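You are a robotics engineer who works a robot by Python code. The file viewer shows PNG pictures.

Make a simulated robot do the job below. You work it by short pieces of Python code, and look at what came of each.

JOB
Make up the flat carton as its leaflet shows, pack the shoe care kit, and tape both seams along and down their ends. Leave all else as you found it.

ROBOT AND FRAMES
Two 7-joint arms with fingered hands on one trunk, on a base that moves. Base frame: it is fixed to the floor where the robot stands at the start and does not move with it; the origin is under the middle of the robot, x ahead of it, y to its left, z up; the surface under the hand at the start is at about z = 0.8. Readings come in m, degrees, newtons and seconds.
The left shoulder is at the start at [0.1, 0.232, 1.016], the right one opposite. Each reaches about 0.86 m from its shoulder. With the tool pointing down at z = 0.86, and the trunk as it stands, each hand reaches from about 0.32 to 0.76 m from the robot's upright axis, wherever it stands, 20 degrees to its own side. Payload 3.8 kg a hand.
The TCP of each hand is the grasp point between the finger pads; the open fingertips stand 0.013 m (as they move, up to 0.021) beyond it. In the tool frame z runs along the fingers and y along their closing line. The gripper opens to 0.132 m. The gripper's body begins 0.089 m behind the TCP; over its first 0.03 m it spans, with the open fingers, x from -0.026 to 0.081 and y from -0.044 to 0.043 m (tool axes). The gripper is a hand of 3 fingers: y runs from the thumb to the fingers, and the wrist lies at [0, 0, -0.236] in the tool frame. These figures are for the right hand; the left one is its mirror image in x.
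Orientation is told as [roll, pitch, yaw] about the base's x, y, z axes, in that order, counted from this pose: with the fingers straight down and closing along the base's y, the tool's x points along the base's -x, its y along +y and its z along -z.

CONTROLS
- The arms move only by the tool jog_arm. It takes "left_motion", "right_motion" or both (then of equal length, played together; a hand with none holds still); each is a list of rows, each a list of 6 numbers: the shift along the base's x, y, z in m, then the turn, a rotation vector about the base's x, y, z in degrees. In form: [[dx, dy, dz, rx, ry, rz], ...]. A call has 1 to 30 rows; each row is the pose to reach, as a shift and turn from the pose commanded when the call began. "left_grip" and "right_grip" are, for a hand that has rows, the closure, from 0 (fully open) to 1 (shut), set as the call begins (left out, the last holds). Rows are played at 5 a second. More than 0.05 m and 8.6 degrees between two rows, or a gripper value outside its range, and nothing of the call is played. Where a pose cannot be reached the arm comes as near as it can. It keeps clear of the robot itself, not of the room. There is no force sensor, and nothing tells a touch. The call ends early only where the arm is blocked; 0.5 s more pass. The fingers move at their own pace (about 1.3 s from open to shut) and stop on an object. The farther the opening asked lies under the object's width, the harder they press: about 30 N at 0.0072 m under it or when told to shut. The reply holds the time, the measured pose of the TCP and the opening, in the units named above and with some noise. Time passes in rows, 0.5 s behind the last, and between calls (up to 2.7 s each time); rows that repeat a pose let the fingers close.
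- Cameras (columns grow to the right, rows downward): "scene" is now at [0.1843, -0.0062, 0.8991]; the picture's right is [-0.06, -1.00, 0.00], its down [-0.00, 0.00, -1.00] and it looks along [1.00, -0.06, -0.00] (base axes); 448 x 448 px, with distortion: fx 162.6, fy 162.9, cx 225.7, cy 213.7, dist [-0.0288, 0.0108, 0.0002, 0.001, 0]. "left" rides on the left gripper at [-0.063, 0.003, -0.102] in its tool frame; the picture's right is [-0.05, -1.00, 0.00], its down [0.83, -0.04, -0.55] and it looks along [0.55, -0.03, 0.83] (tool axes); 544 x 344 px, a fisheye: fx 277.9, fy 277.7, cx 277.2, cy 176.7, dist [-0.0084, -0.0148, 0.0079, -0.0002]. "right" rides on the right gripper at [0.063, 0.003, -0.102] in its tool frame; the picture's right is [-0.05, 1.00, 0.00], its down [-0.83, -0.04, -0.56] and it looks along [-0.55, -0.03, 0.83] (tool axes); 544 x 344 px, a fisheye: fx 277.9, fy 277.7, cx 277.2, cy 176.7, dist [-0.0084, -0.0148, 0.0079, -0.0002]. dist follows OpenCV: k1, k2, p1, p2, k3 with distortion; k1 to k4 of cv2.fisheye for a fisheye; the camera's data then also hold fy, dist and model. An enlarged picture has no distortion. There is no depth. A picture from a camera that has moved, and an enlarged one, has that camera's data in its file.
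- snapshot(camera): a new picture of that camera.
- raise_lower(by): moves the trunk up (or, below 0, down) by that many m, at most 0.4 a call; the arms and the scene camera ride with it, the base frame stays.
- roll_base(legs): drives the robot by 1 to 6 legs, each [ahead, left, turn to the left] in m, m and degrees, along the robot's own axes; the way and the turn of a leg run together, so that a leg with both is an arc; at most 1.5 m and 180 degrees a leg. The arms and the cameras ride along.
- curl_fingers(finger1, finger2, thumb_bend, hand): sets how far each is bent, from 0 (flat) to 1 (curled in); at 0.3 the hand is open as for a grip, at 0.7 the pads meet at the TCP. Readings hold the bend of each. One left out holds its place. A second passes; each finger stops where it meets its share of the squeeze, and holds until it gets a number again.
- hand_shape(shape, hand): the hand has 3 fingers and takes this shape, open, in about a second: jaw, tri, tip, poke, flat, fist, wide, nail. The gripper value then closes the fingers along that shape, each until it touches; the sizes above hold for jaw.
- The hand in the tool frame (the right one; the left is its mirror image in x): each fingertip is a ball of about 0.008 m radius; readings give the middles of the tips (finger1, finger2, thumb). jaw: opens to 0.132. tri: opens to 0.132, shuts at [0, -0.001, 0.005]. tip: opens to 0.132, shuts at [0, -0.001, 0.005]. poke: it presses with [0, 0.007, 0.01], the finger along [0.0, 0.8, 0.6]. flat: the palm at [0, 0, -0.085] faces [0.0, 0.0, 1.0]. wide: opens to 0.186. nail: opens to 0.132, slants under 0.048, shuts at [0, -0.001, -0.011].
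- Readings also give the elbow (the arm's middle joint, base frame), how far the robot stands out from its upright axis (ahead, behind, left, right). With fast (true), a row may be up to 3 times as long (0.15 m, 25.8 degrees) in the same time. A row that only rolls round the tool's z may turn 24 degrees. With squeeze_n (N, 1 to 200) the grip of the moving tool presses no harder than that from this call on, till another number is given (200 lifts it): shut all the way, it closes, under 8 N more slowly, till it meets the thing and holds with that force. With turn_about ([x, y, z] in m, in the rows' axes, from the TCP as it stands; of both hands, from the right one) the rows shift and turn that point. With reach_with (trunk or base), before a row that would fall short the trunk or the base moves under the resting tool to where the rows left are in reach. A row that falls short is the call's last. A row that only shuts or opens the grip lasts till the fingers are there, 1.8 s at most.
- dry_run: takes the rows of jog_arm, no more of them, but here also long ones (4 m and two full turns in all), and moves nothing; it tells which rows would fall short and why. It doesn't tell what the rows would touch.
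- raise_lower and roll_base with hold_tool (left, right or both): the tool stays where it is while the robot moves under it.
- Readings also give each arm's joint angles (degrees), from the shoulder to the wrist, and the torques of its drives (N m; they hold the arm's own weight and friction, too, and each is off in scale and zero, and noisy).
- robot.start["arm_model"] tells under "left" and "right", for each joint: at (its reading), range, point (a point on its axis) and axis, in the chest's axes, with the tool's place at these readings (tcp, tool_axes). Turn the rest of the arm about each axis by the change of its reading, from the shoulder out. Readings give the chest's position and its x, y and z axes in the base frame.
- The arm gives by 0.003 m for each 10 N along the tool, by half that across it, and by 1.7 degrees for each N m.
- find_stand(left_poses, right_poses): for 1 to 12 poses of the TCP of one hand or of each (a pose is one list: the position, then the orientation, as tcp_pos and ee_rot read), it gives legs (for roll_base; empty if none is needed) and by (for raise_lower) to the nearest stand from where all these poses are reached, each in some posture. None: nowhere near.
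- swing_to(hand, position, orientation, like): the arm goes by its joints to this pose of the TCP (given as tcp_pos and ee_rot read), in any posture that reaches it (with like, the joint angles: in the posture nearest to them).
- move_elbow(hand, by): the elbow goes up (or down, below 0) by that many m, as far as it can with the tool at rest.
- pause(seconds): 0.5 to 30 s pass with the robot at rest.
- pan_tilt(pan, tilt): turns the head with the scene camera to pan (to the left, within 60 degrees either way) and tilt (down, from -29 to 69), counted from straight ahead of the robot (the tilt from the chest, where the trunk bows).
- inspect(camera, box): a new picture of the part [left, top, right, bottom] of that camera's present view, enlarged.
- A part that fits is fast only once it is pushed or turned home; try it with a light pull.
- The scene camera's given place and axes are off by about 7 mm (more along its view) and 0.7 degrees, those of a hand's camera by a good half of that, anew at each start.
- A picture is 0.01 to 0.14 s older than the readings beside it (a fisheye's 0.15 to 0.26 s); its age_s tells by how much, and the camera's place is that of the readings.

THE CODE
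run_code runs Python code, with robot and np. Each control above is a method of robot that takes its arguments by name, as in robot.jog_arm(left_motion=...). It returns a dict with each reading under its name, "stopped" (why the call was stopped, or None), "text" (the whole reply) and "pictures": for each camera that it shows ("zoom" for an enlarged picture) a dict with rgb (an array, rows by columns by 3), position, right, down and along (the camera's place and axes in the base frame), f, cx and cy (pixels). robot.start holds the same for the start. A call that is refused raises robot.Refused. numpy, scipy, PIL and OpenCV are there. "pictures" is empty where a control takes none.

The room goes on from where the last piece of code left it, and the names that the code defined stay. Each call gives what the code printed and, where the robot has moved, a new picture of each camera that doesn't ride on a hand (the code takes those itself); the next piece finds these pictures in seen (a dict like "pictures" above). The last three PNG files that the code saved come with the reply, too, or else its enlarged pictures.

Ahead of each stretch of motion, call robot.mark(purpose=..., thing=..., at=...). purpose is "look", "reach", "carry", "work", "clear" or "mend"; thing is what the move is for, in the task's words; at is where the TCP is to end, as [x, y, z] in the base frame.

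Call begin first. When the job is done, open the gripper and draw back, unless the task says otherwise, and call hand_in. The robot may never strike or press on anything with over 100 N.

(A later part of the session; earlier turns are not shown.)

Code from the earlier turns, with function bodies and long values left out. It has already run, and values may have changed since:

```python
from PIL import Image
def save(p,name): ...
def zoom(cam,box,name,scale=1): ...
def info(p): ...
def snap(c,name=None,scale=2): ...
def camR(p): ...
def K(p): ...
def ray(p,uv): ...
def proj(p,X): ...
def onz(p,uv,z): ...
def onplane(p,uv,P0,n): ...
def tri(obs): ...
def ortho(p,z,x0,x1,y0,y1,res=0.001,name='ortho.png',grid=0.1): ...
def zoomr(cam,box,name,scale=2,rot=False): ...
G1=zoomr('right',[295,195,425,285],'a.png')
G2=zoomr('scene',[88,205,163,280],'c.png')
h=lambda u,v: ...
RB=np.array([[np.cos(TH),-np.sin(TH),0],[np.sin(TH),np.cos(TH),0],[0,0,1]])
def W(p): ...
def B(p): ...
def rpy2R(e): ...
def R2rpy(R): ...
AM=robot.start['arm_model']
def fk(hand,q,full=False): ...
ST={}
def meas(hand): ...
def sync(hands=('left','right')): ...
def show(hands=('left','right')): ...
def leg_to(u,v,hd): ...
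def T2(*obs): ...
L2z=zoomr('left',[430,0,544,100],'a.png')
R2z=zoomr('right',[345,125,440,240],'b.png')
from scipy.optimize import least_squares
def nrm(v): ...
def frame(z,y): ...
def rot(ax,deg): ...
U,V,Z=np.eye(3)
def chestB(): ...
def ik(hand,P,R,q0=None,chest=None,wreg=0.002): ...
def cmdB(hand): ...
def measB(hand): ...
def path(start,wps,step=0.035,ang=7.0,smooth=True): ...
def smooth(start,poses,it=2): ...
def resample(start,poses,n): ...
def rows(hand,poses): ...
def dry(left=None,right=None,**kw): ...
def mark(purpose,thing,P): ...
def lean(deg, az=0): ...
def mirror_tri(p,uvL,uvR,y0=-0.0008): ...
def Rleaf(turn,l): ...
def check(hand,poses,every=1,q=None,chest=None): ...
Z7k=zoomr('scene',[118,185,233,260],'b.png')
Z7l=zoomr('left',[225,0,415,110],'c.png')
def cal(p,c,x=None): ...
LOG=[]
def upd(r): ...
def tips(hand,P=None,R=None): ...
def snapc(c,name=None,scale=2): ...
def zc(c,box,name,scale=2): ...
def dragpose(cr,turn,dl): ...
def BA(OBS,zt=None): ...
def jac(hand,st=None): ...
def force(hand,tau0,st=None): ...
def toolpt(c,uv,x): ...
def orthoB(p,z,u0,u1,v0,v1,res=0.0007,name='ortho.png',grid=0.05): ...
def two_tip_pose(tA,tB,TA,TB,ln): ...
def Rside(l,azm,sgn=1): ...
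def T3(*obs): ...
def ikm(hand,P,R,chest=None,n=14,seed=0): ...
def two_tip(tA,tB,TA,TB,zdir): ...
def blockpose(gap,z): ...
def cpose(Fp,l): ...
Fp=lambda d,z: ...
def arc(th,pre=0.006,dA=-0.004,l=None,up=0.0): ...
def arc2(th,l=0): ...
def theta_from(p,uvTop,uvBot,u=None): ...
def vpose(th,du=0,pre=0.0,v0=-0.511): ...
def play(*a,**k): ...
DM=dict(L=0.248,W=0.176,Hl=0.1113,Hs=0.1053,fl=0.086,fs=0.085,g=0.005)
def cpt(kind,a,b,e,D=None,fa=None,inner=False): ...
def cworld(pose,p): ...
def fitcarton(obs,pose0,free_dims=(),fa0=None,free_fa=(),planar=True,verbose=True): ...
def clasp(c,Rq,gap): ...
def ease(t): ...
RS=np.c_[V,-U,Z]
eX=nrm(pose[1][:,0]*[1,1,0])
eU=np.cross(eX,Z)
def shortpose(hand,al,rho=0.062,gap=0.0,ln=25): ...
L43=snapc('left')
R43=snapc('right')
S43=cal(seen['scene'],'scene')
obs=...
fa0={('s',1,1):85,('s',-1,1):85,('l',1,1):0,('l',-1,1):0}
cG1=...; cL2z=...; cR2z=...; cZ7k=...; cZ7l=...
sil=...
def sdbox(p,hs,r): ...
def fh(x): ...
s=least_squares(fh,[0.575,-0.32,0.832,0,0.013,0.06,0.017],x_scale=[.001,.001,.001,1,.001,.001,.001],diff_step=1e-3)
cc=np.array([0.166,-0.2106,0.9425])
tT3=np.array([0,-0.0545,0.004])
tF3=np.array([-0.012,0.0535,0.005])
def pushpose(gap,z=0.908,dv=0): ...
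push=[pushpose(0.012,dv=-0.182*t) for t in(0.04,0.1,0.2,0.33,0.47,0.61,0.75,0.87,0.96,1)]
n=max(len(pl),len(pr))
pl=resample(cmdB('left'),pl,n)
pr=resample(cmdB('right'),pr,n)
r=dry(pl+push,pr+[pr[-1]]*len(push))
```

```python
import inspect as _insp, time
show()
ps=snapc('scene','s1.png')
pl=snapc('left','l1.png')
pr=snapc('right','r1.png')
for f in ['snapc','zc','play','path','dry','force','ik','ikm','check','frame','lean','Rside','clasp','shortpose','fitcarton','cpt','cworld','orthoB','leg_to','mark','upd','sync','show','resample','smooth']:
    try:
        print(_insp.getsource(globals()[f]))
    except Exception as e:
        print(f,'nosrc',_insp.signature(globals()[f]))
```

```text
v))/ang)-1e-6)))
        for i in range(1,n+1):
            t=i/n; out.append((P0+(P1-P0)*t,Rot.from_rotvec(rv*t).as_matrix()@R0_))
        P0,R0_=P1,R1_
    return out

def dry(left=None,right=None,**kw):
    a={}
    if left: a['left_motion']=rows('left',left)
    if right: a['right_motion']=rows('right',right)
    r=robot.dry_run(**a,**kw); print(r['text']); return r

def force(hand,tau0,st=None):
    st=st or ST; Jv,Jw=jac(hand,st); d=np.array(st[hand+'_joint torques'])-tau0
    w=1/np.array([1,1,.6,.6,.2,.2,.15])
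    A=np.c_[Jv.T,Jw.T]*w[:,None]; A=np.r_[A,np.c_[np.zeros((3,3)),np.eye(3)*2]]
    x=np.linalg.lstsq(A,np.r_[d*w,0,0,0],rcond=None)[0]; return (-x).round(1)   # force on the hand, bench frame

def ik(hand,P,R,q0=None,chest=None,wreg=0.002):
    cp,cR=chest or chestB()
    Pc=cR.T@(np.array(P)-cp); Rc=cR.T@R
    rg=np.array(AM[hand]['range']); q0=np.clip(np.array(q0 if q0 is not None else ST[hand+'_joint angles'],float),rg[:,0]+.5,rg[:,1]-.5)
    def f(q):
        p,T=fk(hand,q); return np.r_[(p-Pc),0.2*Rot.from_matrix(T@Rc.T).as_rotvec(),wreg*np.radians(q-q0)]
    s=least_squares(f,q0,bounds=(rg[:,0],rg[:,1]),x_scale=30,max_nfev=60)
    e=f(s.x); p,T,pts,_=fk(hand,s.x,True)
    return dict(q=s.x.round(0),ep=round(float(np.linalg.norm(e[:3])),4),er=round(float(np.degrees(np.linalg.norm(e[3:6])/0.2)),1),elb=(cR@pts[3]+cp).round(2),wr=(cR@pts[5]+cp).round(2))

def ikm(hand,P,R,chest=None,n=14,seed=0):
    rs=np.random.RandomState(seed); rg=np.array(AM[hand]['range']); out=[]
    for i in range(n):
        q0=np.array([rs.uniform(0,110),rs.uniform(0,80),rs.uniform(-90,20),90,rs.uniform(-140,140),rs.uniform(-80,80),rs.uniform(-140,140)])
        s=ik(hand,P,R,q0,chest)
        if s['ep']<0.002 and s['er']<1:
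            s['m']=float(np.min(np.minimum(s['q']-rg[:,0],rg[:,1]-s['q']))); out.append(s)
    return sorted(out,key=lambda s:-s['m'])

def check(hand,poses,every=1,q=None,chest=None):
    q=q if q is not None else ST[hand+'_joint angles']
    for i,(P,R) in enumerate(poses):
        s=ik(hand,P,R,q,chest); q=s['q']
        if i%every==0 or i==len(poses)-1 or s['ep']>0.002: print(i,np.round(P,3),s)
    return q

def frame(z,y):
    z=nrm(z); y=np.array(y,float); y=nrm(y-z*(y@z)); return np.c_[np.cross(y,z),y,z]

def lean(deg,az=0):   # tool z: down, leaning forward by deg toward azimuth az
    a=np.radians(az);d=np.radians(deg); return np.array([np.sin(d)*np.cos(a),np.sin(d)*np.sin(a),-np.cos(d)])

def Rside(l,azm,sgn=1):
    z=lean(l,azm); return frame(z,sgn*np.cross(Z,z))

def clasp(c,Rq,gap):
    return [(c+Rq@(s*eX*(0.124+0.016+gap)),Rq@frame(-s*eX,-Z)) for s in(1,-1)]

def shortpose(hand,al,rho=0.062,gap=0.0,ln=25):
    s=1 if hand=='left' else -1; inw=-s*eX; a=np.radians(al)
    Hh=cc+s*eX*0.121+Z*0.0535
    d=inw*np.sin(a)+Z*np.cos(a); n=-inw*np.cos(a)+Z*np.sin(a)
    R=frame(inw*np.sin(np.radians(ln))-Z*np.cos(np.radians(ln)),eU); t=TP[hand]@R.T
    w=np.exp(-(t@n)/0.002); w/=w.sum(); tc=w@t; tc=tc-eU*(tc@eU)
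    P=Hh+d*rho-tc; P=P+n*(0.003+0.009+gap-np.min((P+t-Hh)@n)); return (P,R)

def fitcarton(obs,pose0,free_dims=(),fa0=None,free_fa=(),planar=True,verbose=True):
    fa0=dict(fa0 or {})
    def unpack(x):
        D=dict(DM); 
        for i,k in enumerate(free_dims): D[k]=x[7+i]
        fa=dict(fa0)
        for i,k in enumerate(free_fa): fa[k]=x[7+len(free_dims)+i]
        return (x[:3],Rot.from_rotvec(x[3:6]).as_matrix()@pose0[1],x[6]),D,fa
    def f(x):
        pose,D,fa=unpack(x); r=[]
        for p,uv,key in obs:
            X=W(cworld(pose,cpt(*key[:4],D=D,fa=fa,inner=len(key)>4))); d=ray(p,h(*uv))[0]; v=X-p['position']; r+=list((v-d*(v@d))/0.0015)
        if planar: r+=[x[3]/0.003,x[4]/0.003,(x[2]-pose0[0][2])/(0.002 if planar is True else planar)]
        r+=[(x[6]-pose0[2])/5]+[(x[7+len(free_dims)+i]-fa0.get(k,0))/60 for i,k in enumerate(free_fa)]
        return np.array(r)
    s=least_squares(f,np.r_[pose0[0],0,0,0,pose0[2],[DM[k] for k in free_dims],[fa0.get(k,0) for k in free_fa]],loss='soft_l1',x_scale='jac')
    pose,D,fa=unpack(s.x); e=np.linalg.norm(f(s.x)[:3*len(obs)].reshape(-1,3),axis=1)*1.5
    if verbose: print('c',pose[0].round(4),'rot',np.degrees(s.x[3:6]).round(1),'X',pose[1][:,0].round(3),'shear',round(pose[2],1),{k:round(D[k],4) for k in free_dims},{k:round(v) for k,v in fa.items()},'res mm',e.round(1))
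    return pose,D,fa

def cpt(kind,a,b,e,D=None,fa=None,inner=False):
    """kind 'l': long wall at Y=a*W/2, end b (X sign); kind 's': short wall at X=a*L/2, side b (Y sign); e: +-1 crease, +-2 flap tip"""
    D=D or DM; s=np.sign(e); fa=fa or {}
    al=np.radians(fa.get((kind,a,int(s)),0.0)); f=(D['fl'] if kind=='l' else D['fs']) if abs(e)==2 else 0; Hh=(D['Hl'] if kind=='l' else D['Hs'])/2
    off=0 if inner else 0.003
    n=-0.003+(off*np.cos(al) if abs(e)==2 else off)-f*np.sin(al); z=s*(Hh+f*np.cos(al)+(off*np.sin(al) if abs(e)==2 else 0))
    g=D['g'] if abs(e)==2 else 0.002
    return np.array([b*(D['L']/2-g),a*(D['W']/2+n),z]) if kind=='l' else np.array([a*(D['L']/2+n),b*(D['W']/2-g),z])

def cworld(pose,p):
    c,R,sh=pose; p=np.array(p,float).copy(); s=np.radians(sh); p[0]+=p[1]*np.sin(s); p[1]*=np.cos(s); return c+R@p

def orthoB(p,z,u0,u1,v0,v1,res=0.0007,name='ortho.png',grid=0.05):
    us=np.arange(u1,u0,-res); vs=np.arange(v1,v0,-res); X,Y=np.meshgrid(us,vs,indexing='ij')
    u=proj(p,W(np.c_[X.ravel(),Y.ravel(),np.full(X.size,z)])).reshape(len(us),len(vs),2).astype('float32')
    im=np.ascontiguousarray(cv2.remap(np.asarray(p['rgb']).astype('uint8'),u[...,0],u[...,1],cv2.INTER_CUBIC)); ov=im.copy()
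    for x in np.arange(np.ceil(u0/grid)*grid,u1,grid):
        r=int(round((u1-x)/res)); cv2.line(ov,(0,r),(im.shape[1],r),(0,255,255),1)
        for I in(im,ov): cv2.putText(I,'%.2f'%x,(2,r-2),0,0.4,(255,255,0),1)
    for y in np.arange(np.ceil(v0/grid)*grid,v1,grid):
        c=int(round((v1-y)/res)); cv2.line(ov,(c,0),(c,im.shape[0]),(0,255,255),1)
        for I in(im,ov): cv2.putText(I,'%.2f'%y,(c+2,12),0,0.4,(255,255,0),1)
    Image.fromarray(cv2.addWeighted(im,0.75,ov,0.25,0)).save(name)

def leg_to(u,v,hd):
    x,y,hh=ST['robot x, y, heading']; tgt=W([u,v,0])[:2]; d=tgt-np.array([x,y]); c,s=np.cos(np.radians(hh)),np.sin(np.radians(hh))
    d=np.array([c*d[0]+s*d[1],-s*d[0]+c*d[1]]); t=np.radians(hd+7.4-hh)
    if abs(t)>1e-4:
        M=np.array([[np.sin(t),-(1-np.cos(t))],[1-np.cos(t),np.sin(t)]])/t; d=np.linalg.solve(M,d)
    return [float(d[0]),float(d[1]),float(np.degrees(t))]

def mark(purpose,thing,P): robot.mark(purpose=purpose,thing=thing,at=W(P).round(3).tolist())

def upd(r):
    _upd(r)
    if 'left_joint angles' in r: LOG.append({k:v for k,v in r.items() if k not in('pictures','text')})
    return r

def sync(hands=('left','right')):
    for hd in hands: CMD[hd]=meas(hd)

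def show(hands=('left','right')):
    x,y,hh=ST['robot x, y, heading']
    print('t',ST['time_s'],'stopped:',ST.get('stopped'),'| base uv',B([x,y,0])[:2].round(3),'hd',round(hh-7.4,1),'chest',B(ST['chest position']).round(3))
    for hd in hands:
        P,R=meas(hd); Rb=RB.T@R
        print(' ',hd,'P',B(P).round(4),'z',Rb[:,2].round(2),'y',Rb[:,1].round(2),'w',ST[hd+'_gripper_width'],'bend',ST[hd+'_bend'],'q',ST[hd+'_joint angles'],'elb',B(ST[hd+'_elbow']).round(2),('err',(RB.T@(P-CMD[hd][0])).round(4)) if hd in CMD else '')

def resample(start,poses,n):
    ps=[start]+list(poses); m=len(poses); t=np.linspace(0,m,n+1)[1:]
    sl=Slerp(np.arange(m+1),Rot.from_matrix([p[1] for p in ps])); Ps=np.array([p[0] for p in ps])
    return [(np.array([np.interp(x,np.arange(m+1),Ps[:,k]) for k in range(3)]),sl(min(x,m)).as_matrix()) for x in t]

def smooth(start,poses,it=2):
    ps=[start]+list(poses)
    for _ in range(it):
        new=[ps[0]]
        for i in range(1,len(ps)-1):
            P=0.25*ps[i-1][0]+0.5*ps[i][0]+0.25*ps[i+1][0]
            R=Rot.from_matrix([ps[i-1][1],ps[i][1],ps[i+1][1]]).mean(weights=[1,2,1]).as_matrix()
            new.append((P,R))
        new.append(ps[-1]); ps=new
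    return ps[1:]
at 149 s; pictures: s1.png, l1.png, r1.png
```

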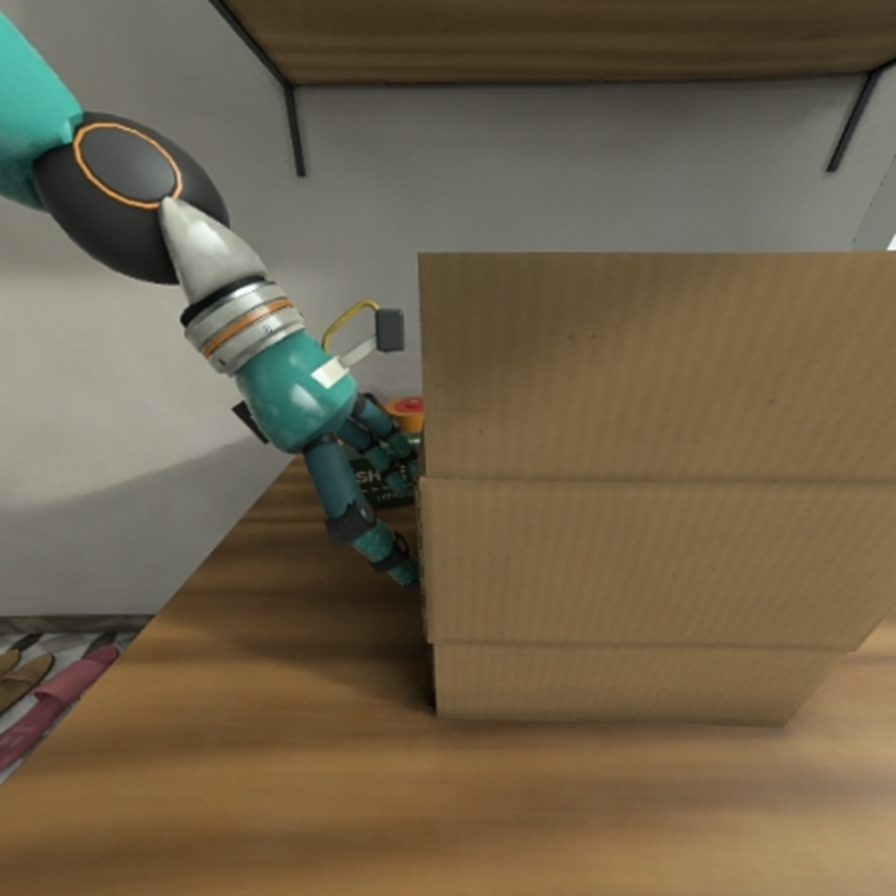

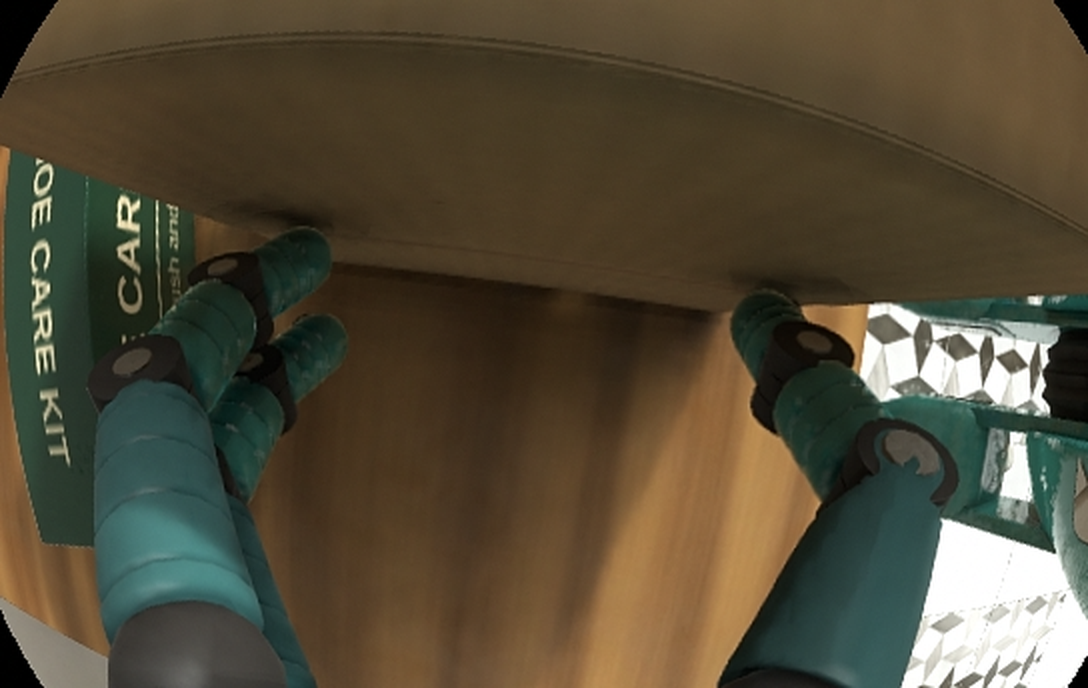

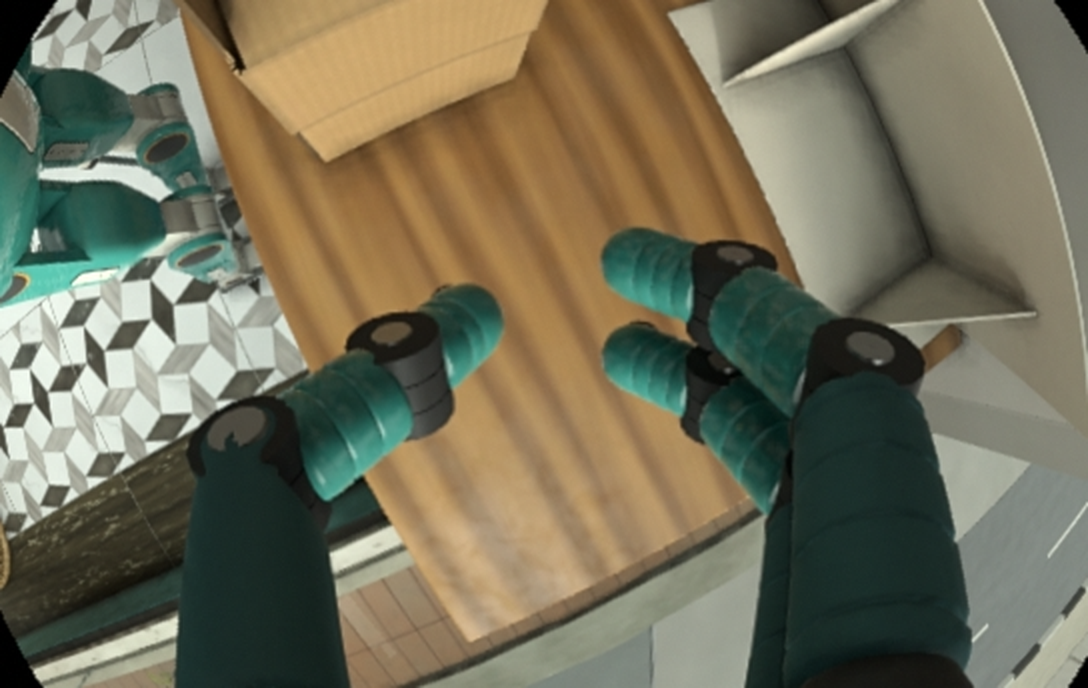

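```python
import os,glob
print(os.getcwd())
show()
print([ (os.path.basename(f)) for f in sorted(glob.glob('*.png'),key=os.path.getmtime)])
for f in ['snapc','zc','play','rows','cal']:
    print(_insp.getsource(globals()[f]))
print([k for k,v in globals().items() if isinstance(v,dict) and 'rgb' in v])
```

```text
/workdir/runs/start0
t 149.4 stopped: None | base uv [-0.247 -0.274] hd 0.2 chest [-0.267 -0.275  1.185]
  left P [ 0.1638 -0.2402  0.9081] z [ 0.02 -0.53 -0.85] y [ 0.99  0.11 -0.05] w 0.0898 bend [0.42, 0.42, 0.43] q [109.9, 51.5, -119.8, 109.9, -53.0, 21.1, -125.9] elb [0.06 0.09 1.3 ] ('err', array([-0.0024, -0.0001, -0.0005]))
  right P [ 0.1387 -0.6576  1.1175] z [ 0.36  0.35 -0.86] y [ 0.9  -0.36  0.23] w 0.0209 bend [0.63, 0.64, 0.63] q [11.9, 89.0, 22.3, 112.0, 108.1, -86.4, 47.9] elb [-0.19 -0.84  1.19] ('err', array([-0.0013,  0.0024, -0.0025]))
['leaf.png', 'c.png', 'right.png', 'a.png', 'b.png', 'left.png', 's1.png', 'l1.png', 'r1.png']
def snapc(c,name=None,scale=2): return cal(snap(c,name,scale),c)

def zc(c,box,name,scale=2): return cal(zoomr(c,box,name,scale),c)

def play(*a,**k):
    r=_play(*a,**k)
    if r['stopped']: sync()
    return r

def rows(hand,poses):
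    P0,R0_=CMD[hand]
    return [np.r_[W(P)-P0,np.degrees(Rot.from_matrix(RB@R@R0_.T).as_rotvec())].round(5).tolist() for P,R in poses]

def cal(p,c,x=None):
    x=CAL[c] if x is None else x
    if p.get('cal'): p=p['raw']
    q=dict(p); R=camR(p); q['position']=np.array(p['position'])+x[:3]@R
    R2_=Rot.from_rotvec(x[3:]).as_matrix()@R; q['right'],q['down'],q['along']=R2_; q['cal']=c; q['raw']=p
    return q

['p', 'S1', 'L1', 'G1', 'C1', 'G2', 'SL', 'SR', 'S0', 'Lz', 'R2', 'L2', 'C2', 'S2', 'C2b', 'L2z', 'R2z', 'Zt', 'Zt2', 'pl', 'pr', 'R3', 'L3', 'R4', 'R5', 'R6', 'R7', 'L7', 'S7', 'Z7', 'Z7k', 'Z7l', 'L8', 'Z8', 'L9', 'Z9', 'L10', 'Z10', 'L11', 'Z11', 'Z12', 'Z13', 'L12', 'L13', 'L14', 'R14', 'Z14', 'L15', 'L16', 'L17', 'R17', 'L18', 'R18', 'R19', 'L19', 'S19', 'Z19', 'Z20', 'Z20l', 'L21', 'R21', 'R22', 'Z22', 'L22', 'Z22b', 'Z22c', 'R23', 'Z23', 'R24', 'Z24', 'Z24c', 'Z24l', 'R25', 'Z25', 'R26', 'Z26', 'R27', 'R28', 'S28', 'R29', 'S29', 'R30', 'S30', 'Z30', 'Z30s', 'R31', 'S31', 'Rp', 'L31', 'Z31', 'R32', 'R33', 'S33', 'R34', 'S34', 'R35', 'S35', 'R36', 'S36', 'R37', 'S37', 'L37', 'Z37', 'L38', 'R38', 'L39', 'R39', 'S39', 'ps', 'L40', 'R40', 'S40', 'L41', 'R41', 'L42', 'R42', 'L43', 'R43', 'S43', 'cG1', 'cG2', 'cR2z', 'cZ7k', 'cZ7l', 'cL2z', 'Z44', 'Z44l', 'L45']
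at 149 s; pictures: none, as the robot has not moved
```

```python
for k in ['G1','G2','R2z','L2z','Z7k','Z7l','Z44','Z44l','Lz','Zt','Zt2']:
    p_=globals()[k]; print(k,np.asarray(p_['rgb']).shape,B(p_['position']).round(2),round(p_['f']))
def sv(k,name,s=2):
    im=Image.fromarray(np.asarray(globals()[k]['rgb']).astype('uint8')); im.resize((im.width*s,im.height*s),Image.BICUBIC).save(name)
sv('G1','a.png'); sv('G2','b.png'); sv('Z44l','c.png')
```

```text
G1 (544, 544, 3) [-0.03 -0.36  1.33] 960
G2 (448, 448, 3) [-0.16 -0.21  1.09] 940
R2z (544, 544, 3) [ 0.07 -0.56  1.33] 1131
L2z (544, 544, 3) [ 0.29 -0.15  1.35] 298
Z7k (448, 448, 3) [-0.03 -0.39  1.07] 625
Z7l (544, 544, 3) [ 0.15 -0.09  1.11] 622
Z44 (544, 544, 3) [ 0.17 -0.28  1.17] 234
Z44l (544, 544, 3) [ 0.16 -0.14  1.17] 254
Lz (544, 544, 3) [0.23 0.03 1.35] 959
Zt (448, 448, 3) [-0.06 -0.39  1.07] 1416
Zt2 (448, 448, 3) [-0.06 -0.39  1.07] 1433
at 149 s; pictures: a.png, b.png, c.png
```

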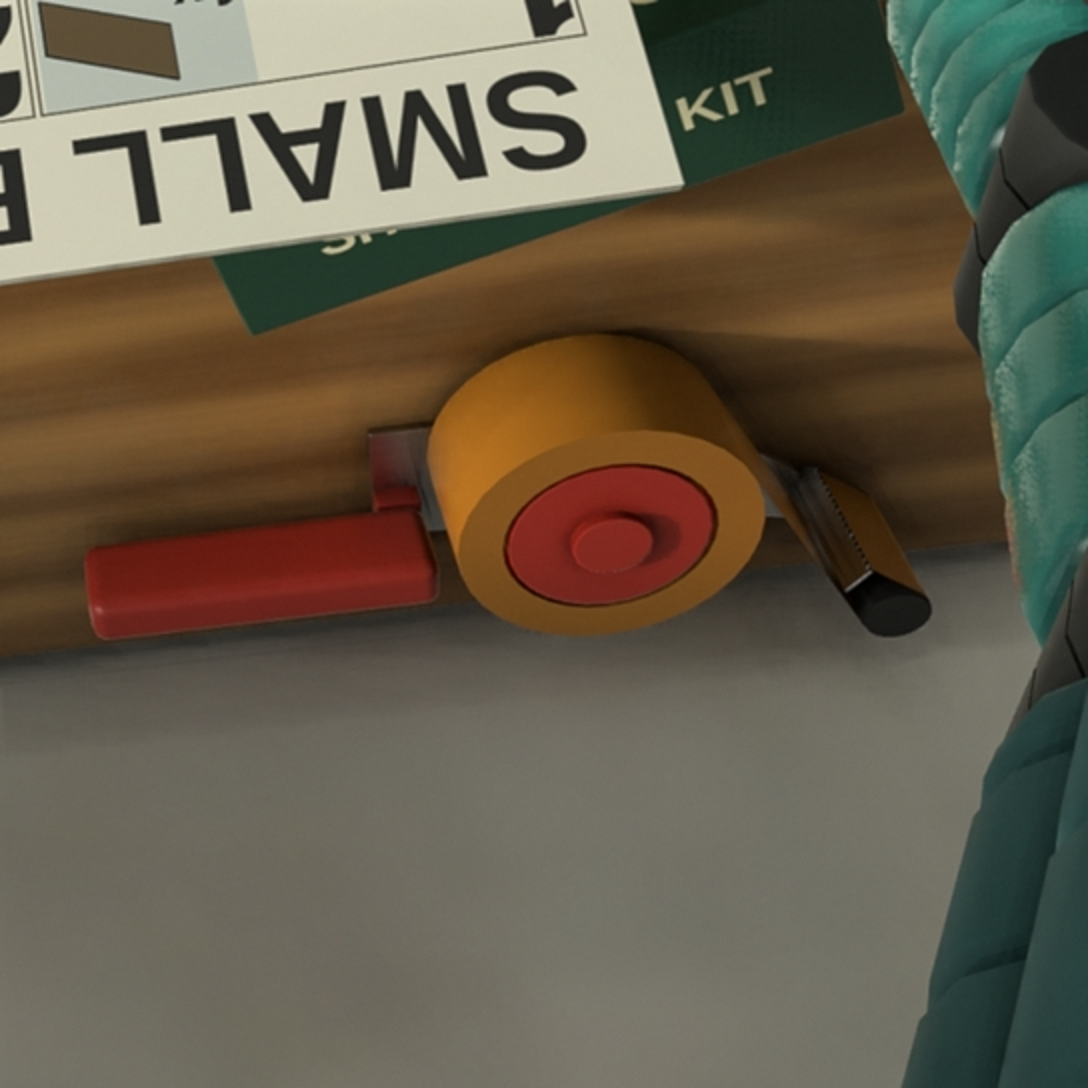

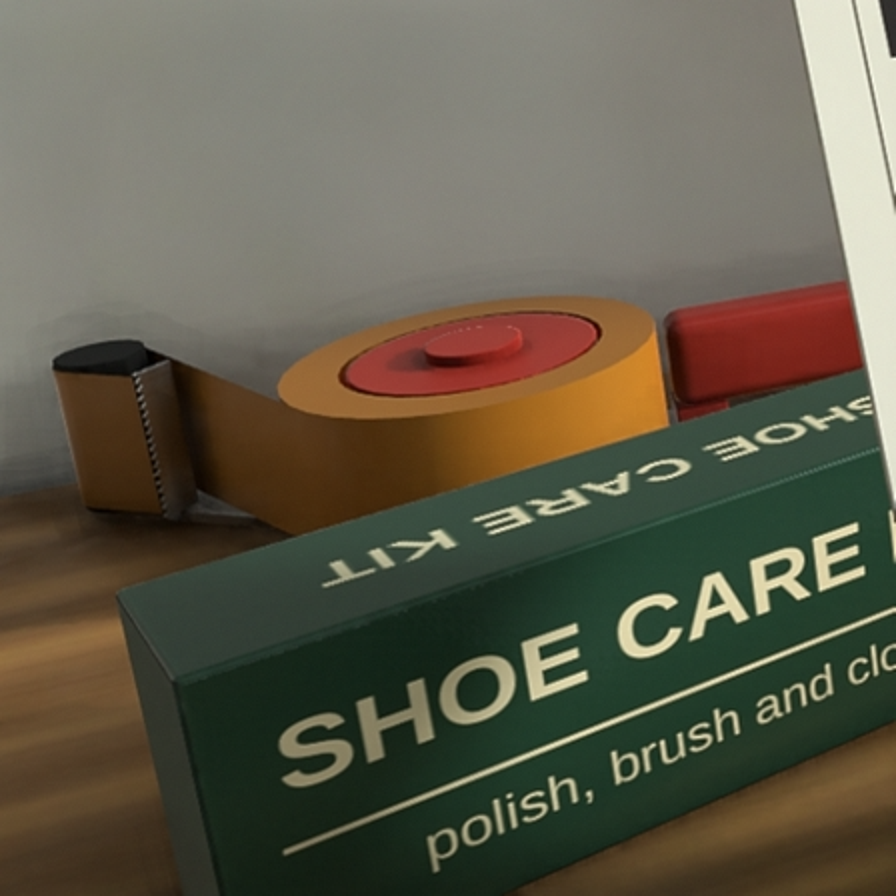

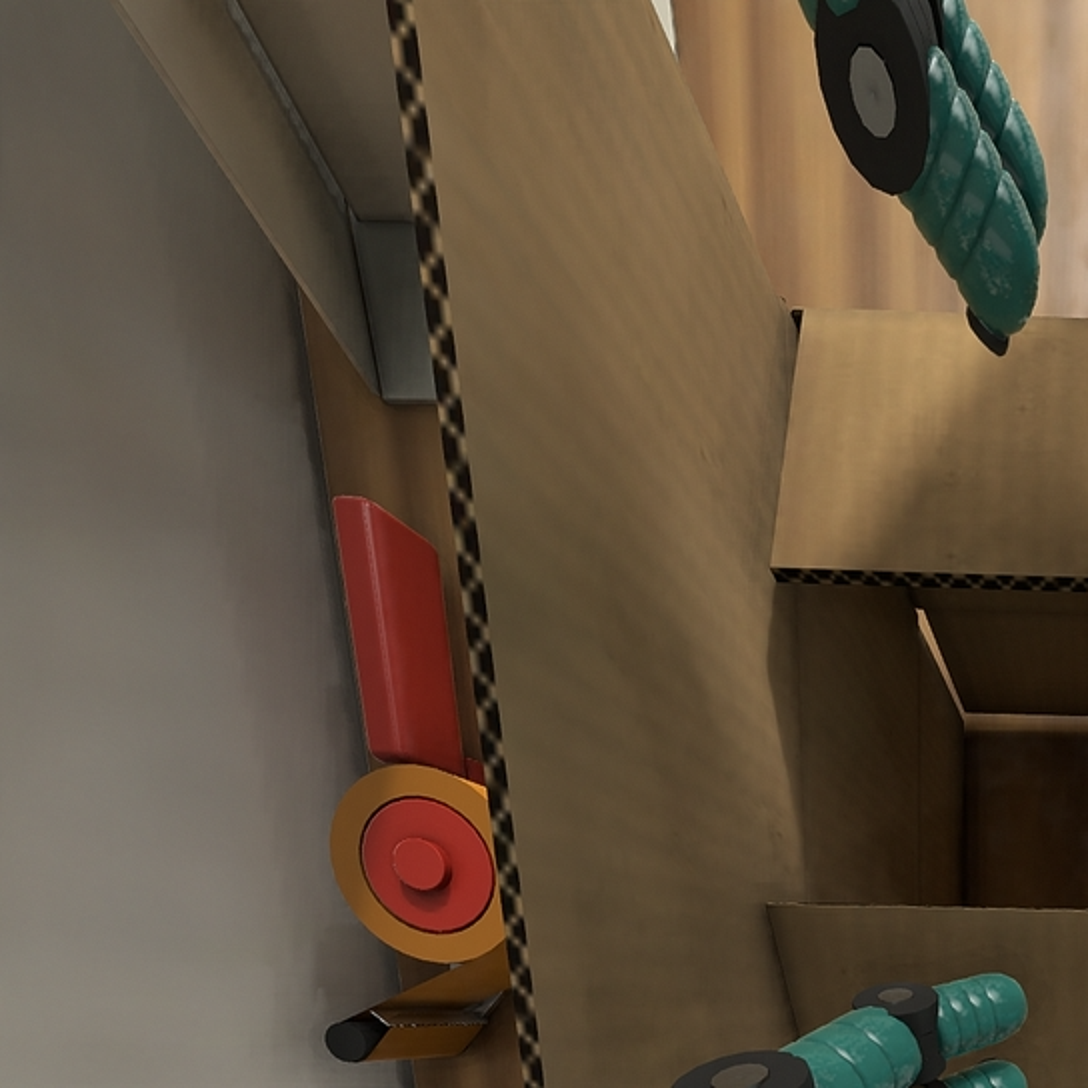

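```python
print({hd:np.array(AM[hd]['range']).round(0).tolist() for hd in ('left','right')})
print(DM)
obs=[(ps,(418,253),('l',1,1,2)),(ps,(419,477),('l',1,1,1)),(ps,(427,641),('l',1,1,-1)),(ps,(856,650),('l',1,-1,-1)),(ps,(437,718),('l',1,1,-2)),(ps,(787,727),('l',1,-1,-2)),
     (pr,(325,161),('l',1,-1,-2)),(pr,(296,134),('l',1,-1,-1)),(pr,(237,69),('l',1,-1,1))]
RS=np.c_[V,-U,Z]
pose,D,fa=fitcarton(obs,(np.array([0.166,-0.381,0.9425]),RS,0.0),free_fa=[('l',1,1),('l',1,-1)])
p_,T_,pts,ax_=fk('right',np.array(ST['right_joint angles']),True); print(np.round(pts,3)); print(np.linalg.norm(np.array(pts[3])-pts[1]),np.linalg.norm(np.array(pts[5])-pts[3]))
print(chestB())
seen_ch={}
for l in LOG:
    if 'chest position' in l: seen_ch[round(l['chest position'][2],2)]=(l['chest position'],l['robot x, y, heading'],[l[k] for k in l if 'chest' in k and k!='chest position'])
for k in sorted(seen_ch): print(k,seen_ch[k])
```

```text
{'left': [[-66.0, 170.0], [-23.0, 147.0], [-147.0, 147.0], [2.0, 144.0], [-164.0, 164.0], [-115.0, 115.0], [-172.0, 172.0]], 'right': [[-66.0, 170.0], [-23.0, 147.0], [-147.0, 147.0], [2.0, 144.0], [-164.0, 164.0], [-115.0, 115.0], [-172.0, 172.0]]}
{'L': 0.248, 'W': 0.175, 'Hl': 0.113, 'Hs': 0.107, 'fl': 0.086, 'fs': 0.085, 'g': 0.005}
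c [ 0.1638 -0.3835  0.942 ] rot [-0.   0.  -0.6] X [ 0.011  1.    -0.001] shear -0.1 {} {('l', 1, 1): 3, ('l', 1, -1): 0} res mm [0.2 0.2 0.5 1.8 0.4 2.1 3.3 1.1 0.6]
[[ 0.02  -0.174  0.   ]
 [ 0.024 -0.243  0.   ]
 [ 0.03  -0.339 -0.001]
 [ 0.07  -0.563  0.013]
 [ 0.152 -0.55   0.068]
 [ 0.303 -0.466  0.173]
 [ 0.328 -0.446  0.128]]
0.32374677673354135 0.2990772140213272
(array([-0.26716742, -0.27518196,  1.185     ]), array([[ 9.93348927e-01, -3.63506657e-03,  1.14710704e-01],
       [ 3.69178058e-03,  9.99996993e-01,  4.29342337e-04],
       [-1.14800000e-01,  0.00000000e+00,  9.93400000e-01]]))
1.18 ([0.0987, -0.1219, 1.1821], [0.1187, -0.117, 7.6], [[[0.9837, 0.1315, -0.1225], [-0.1325, 0.9912, 0.0001], [0.1214, 0.0161, 0.9925]]])
1.19 ([0.0985, -0.1203, 1.185], [0.1187, -0.1169, 7.6], [[[0.9846, 0.1316, -0.1148], [-0.1324, 0.9912, 0.0], [0.1137, 0.0152, 0.9934]]])
at 149 s; pictures: none, as the robot has not moved
```

```python
def chest_at(u,v,hd=0,low=0.0):
    # low: 0 top .. 0.18 bowed
    f=low/0.18; pit=6.6+f*(32-6.6); x=-0.02+f*0.12; z=1.185-f*0.169
    Rh=rot(Z,hd); return (np.array([u,v,0])+Rh@np.array([x,0,z]), Rh@rot(V,pit))
def gunR(psi,e):
    # columns a,b,c in bench frame (left-handed)
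    p=np.radians(psi); a=e*np.cos(p)+Z*np.sin(p); b=-e*np.sin(p)+Z*np.cos(p); return np.c_[a,b,np.cross(b,a)]
def grip_pose(Pr,G,ag=0.19,t=20,ys=1,bg=0.030):
    a,b,c=G.T; tt=np.radians(t); return (Pr+a*ag+b*bg, frame(-c*np.cos(tt)-a*np.sin(tt),ys*b))
def segd(p1,q1,p2,q2,n=12):
    A=p1+(q1-p1)*np.linspace(0,1,n)[:,None]; B_=p2+(q2-p2)*np.linspace(0,1,n)[:,None]
    return np.linalg.norm(A[:,None]-B_[None],axis=2).min()
def armpts(hand,q,ch):
    p,T,pts,_=fk(hand,q,True); f=lambda x:ch[1]@x+ch[0]
    sx=1 if hand=='right' else -1
    return dict(sh=f(pts[1]),el=f(pts[3]),wr=f(pts[5]),palm=f(p-T[:,2]*0.10),tcp=f(p),cam=f(p+T@np.array([sx*0.063,0,-0.102])))
def headd(A,ch):
    lo=np.array([0.0,-0.08,-0.15]); hi=np.array([0.24,0.08,0.0]); d=9
    for s,e_ in(('sh','el'),('el','wr'),('wr','palm')):
        X=A[s]+(A[e_]-A[s])*np.linspace(0,1,12)[:,None]; X=(X-ch[0])@ch[1]
        d=min(d,np.linalg.norm(np.maximum(0,np.maximum(lo-X,X-hi)),axis=1).min())
    return d-0.045
def keys(cen,e,top,ps0=92):
    R_=cen-e*0.124; L_=cen+e*0.124; z=lambda P,h:np.array([P[0],P[1],h])
    return [(z(R_-e*0.013,top-0.052),ps0),(z(R_,top+0.013),90),(z(cen,top+0.013),90),(z(L_-e*0.03,top+0.013),90),(z(L_,top+0.013),45),(z(L_+e*0.013,top-0.052),38),(z(L_+e*0.013,top-0.052),70)]
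rgs=np.array(AM['right']['range'])
def evalrun(hand,cen,th,top,base,t,ys,ag=0.19,low=0,pr_=False,n=5):
    e=rot(Z,th)@V; ch=chest_at(*base,low=low); K=[grip_pose(P,gunR(ps,e),ag,t,ys) for P,ps in keys(cen,e,top)]
    best=None
    for s in ikm(hand,*K[2],chest=ch,n=n)[:3]:
        res={}
        for order in([2,1,0],[2,3,4,5,6]):
            q=s['q']
            for i in order:
                r=ik(hand,*K[i],q,ch); q=r['q']; res[i]=r
        m=min(np.min(np.minimum(r['q']-rgs[:,0],rgs[:,1]-r['q'])) for r in res.values()); ep=max(r['ep'] for r in res.values())
        hd_=min(headd(armpts(hand,r['q'],ch),ch) for r in res.values()); el=min(r['q'][3] for r in res.values())
        sc=min(m/15,hd_/0.04,(el-10)/20)-ep*500
        if best is None or sc>best[0]: best=(round(sc,2),m,round(hd_,3),el,ep,res)
    if best and pr_:
        for i in sorted(best[5]): print(i,K[i][0].round(3),best[5][i])
    return best[:5] if best else None
cen=np.array([0.164,-0.3835,0.942])
t0=time.time()
for t in(10,30,45):
  for ys in(1,-1):
    for base in((-0.33,-0.25),(-0.40,-0.25),(-0.33,-0.15),(-0.40,-0.15)):
        print(t,ys,base,evalrun('right',cen,0,1.002,base,t,ys))
print(time.time()-t0)
```

```text
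10 1 (-0.33, -0.25) (np.float64(0.0), np.float64(0.0), np.float64(0.001), np.float64(91.0), 0.0)
10 1 (-0.4, -0.25) (np.float64(0.8), np.float64(12.0), np.float64(0.034), np.float64(79.0), 0.0)
10 1 (-0.33, -0.15) (np.float64(-0.05), np.float64(0.0), np.float64(-0.002), np.float64(112.0), 0.0)
10 1 (-0.4, -0.15) (np.float64(1.0), np.float64(15.0), np.float64(0.048), np.float64(100.0), 0.0)
10 -1 (-0.33, -0.25) (np.float64(0.0), np.float64(0.0), np.float64(0.001), np.float64(91.0), 0.0)
10 -1 (-0.4, -0.25) (np.float64(0.93), np.float64(14.0), np.float64(0.057), np.float64(79.0), 0.0)
10 -1 (-0.33, -0.15) (np.float64(0.0), np.float64(0.0), np.float64(0.003), np.float64(112.0), 0.0)
10 -1 (-0.4, -0.15) (np.float64(0.67), np.float64(10.0), np.float64(0.068), np.float64(101.0), 0.0)
30 1 (-0.33, -0.25) (np.float64(0.53), np.float64(8.0), np.float64(0.055), np.float64(72.0), 0.0)
30 1 (-0.4, -0.25) (np.float64(0.37), np.float64(8.0), np.float64(0.015), np.float64(57.0), 0.0)
30 1 (-0.33, -0.15) (np.float64(0.6), np.float64(9.0), np.float64(0.031), np.float64(98.0), 0.0)
30 1 (-0.4, -0.15) (np.float64(1.53), np.float64(23.0), np.float64(0.089), np.float64(85.0), 0.0)
30 -1 (-0.33, -0.25) (np.float64(0.33), np.float64(5.0), np.float64(0.041), np.float64(72.0), 0.0)
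30 -1 (-0.4, -0.25) (np.float64(0.73), np.float64(13.0), np.float64(0.029), np.float64(56.0), 0.0)
30 -1 (-0.33, -0.15) (np.float64(0.27), np.float64(4.0), np.float64(0.035), np.float64(98.0), 0.0)
30 -1 (-0.4, -0.15) (np.float64(0.47), np.float64(7.0), np.float64(0.081), np.float64(85.0), 0.0)
45 1 (-0.33, -0.25) (np.float64(0.53), np.float64(8.0), np.float64(0.045), np.float64(50.0), 0.0)
45 1 (-0.4, -0.25) (np.float64(-0.95), np.float64(0.0), np.float64(0.002), np.float64(18.0), 0.0019)
45 1 (-0.33, -0.15) (np.float64(0.73), np.float64(11.0), np.float64(0.079), np.float64(83.0), 0.0)
45 1 (-0.4, -0.15) (np.float64(1.4), np.float64(21.0), np.float64(0.081), np.float64(67.0), 0.0)
45 -1 (-0.33, -0.25) (np.float64(0.27), np.float64(4.0), np.float64(0.035), np.float64(50.0), 0.0)
45 -1 (-0.4, -0.25) (np.float64(-0.92), np.float64(0.0), np.float64(-0.001), np.float64(18.0), 0.0018)
45 -1 (-0.33, -0.15) (np.float64(0.0), np.float64(0.0), np.float64(0.074), np.float64(83.0), 0.0)
45 -1 (-0.4, -0.15) (np.float64(0.47), np.float64(7.0), np.float64(0.067), np.float64(67.0), 0.0)
45.42199993133545
at 149 s; pictures: none, as the robot has not moved
```

```python
print([k for k in ST if k not in('pictures','text')])
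for k in ST:
    if 'stand' in k or 'out' in k: print(k, ST[k], robot.start.get(k))
print(robot.start['text'][:2500])
hub=np.array([0.5435,-0.201,0.829])
for low in(0.12,0.18):
  ch=chest_at(-0.247,-0.274,0,low)
  for l,az in((30,-40),(40,-40),(40,-25),(50,-30)):
    s=ikm('left',hub,Rside(l,az),ch,n=6)
    print(low,l,az,s[:1])
im=Image.fromarray(np.asarray(robot.start['pictures']['scene']['rgb']).astype('uint8')).resize((896,896),Image.BICUBIC); im.save('a.png')
sv('R2z','b.png'); sv('Z7l','c.png')
```

```text
['robot x, y, heading', 'stopped', 'time_s', 'left_tcp_pos', 'left_ee_rot', 'left_gripper_width', 'left_shape', 'left_bend', 'left_fingertips', 'left_joint angles', 'left_joint torques', 'left_elbow', 'right_tcp_pos', 'right_ee_rot', 'right_gripper_width', 'right_shape', 'right_bend', 'right_fingertips', 'right_joint angles', 'right_joint torques', 'right_elbow', 'trunk travel left (down, up)', 'stands out', 'chest position', 'chest axes', 'head pan, tilt', "left joints allow a turn about the tool's z of", "right joints allow a turn about the tool's z of", 'stopped in leg 1', 'stopped in row 12 (right hand)']
stands out [0.486, 0.28, 0.439, 0.628] [0.58, 0.289, 0.499, 0.499]
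left joints allow a turn about the tool's z of [60.0, -360.0] None
right joints allow a turn about the tool's z of [130.0, -220.0] None
time_s: 0.0
left_tcp_pos: [0.4932, 0.2421, 1.0678]
left_ee_rot: [0.1, 0.1, 0.0]
left_gripper_width: 0.132
left_shape: jaw
left_bend: [0.3, 0.3, 0.3]
left_fingertips: [[-0.0124, 0.0746, 0.0048], [0.0123, 0.0741, 0.0055], [-0.0001, -0.0752, 0.0043]]
left_joint angles: [148.6, 75.9, -76.9, 88.2, -63.0, 115.2, -38.7]
left_joint torques: [17.64, -0.23, 5.42, -2.71, -0.1, 0.05, -0.09]
left_elbow: [0.306, 0.433, 1.1654]
right_tcp_pos: [0.4031, -0.177, 1.0515]
right_ee_rot: [0.1, -0.1, -0.1]
right_gripper_width: 0.1318
right_shape: jaw
right_bend: [0.3, 0.3, 0.3]
right_fingertips: [[0.0125, 0.0744, 0.0046], [-0.0125, 0.0739, 0.0049], [-0.0002, -0.0745, 0.0041]]
right_joint angles: [140.1, 73.7, -58.0, 108.4, 125.0, -115.2, -12.2]
right_joint torques: [14.55, 0.43, 3.98, -2.88, -0.05, 0.05, -0.07]
right_elbow: [0.3226, -0.4266, 1.1448]
trunk travel left (down, up): [-0.3, 0.182]
robot x, y, heading: [-0.0, -0.0008, -0.0]
stands out: [0.58, 0.289, 0.499, 0.499]
chest position: [0.0545, -0.0003, 1.0025]
chest axes: [[0.8433, 0.0, -0.5375], [0.0, 1.0, 0.0], [0.5375, 0.0, 0.8433]]
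head pan, tilt: [-3.6, 0.2]
0.12 30 -40 [{'q': array([ 100.,   31.,  -55.,   41., -102.,   63., -103.]), 'ep': 0.0001, 'er': 0.0, 'elb': array([ 0.18, -0.01,  1.03]), 'wr': array([ 0.45, -0.13,  1.03]), 'm': 39.0}]
0.12 40 -40 [{'q': array([  92.,   37.,  -53.,   56., -105.,   54.,  -98.]), 'ep': 0.0001, 'er': 0.0, 'elb': array([0.16, 0.04, 1.  ]), 'wr': array([ 0.43, -0.1 ,  1.01]), 'm': 54.0}]
0.12 40 -25 [{'q': array([ 86.,  31., -38.,  62.,  48., -63., 103.]), 'ep': 0.0, 'er': 0.0, 'elb': array([0.16, 0.02, 0.96]), 'wr': array([ 0.41, -0.14,  1.01]), 'm': 52.0}]
0.12 50 -30 [{'q': array([ 79.,  33., -34.,  69.,  47., -53.,  98.]), 'ep': 0.0, 'er': 0.0, 'elb': array([0.14, 0.05, 0.93]), 'wr': array([ 0.39, -0.11,  0.98]), 'm': 56.0}]
0.18 30 -40 [{'q': array([120.,  48., -80.,  63.,  95., -58.,  92.]), 'ep': 0.0, 'er': 0.0, 'elb': array([0.21, 0.05, 1.04]), 'wr': array([ 0.45, -0.12,  1.03]), 'm': 50.0}]
0.18 40 -40 [{'q': array([109.,  52., -67.,  74.,  82., -52.,  97.]), 'ep': 0.0, 'er': 0.0, 'elb': array([0.2 , 0.09, 1.  ]), 'wr': array([ 0.43, -0.1 ,  1.01]), 'm': 61.0}]
0.18 40 -25 [{'q': array([ 101.,   47.,  -52.,   79., -122.,   65.,  -62.]), 'ep': 0.0, 'er': 0.0, 'elb': array([0.2 , 0.07, 0.96]), 'wr': array([ 0.41, -0.14,  1.01]), 'm': 42.0}]
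0.18 50 -30 [{'q': array([ 86.,  42., -33.,  85.,  47., -63., 107.]), 'ep': 0.0, 'er': 0.0, 'elb': array([0.17, 0.08, 0.89]), 'wr': array([ 0.39, -0.11,  0.98]), 'm': 52.0}]
at 149 s; pictures: a.png, b.png, c.png
```

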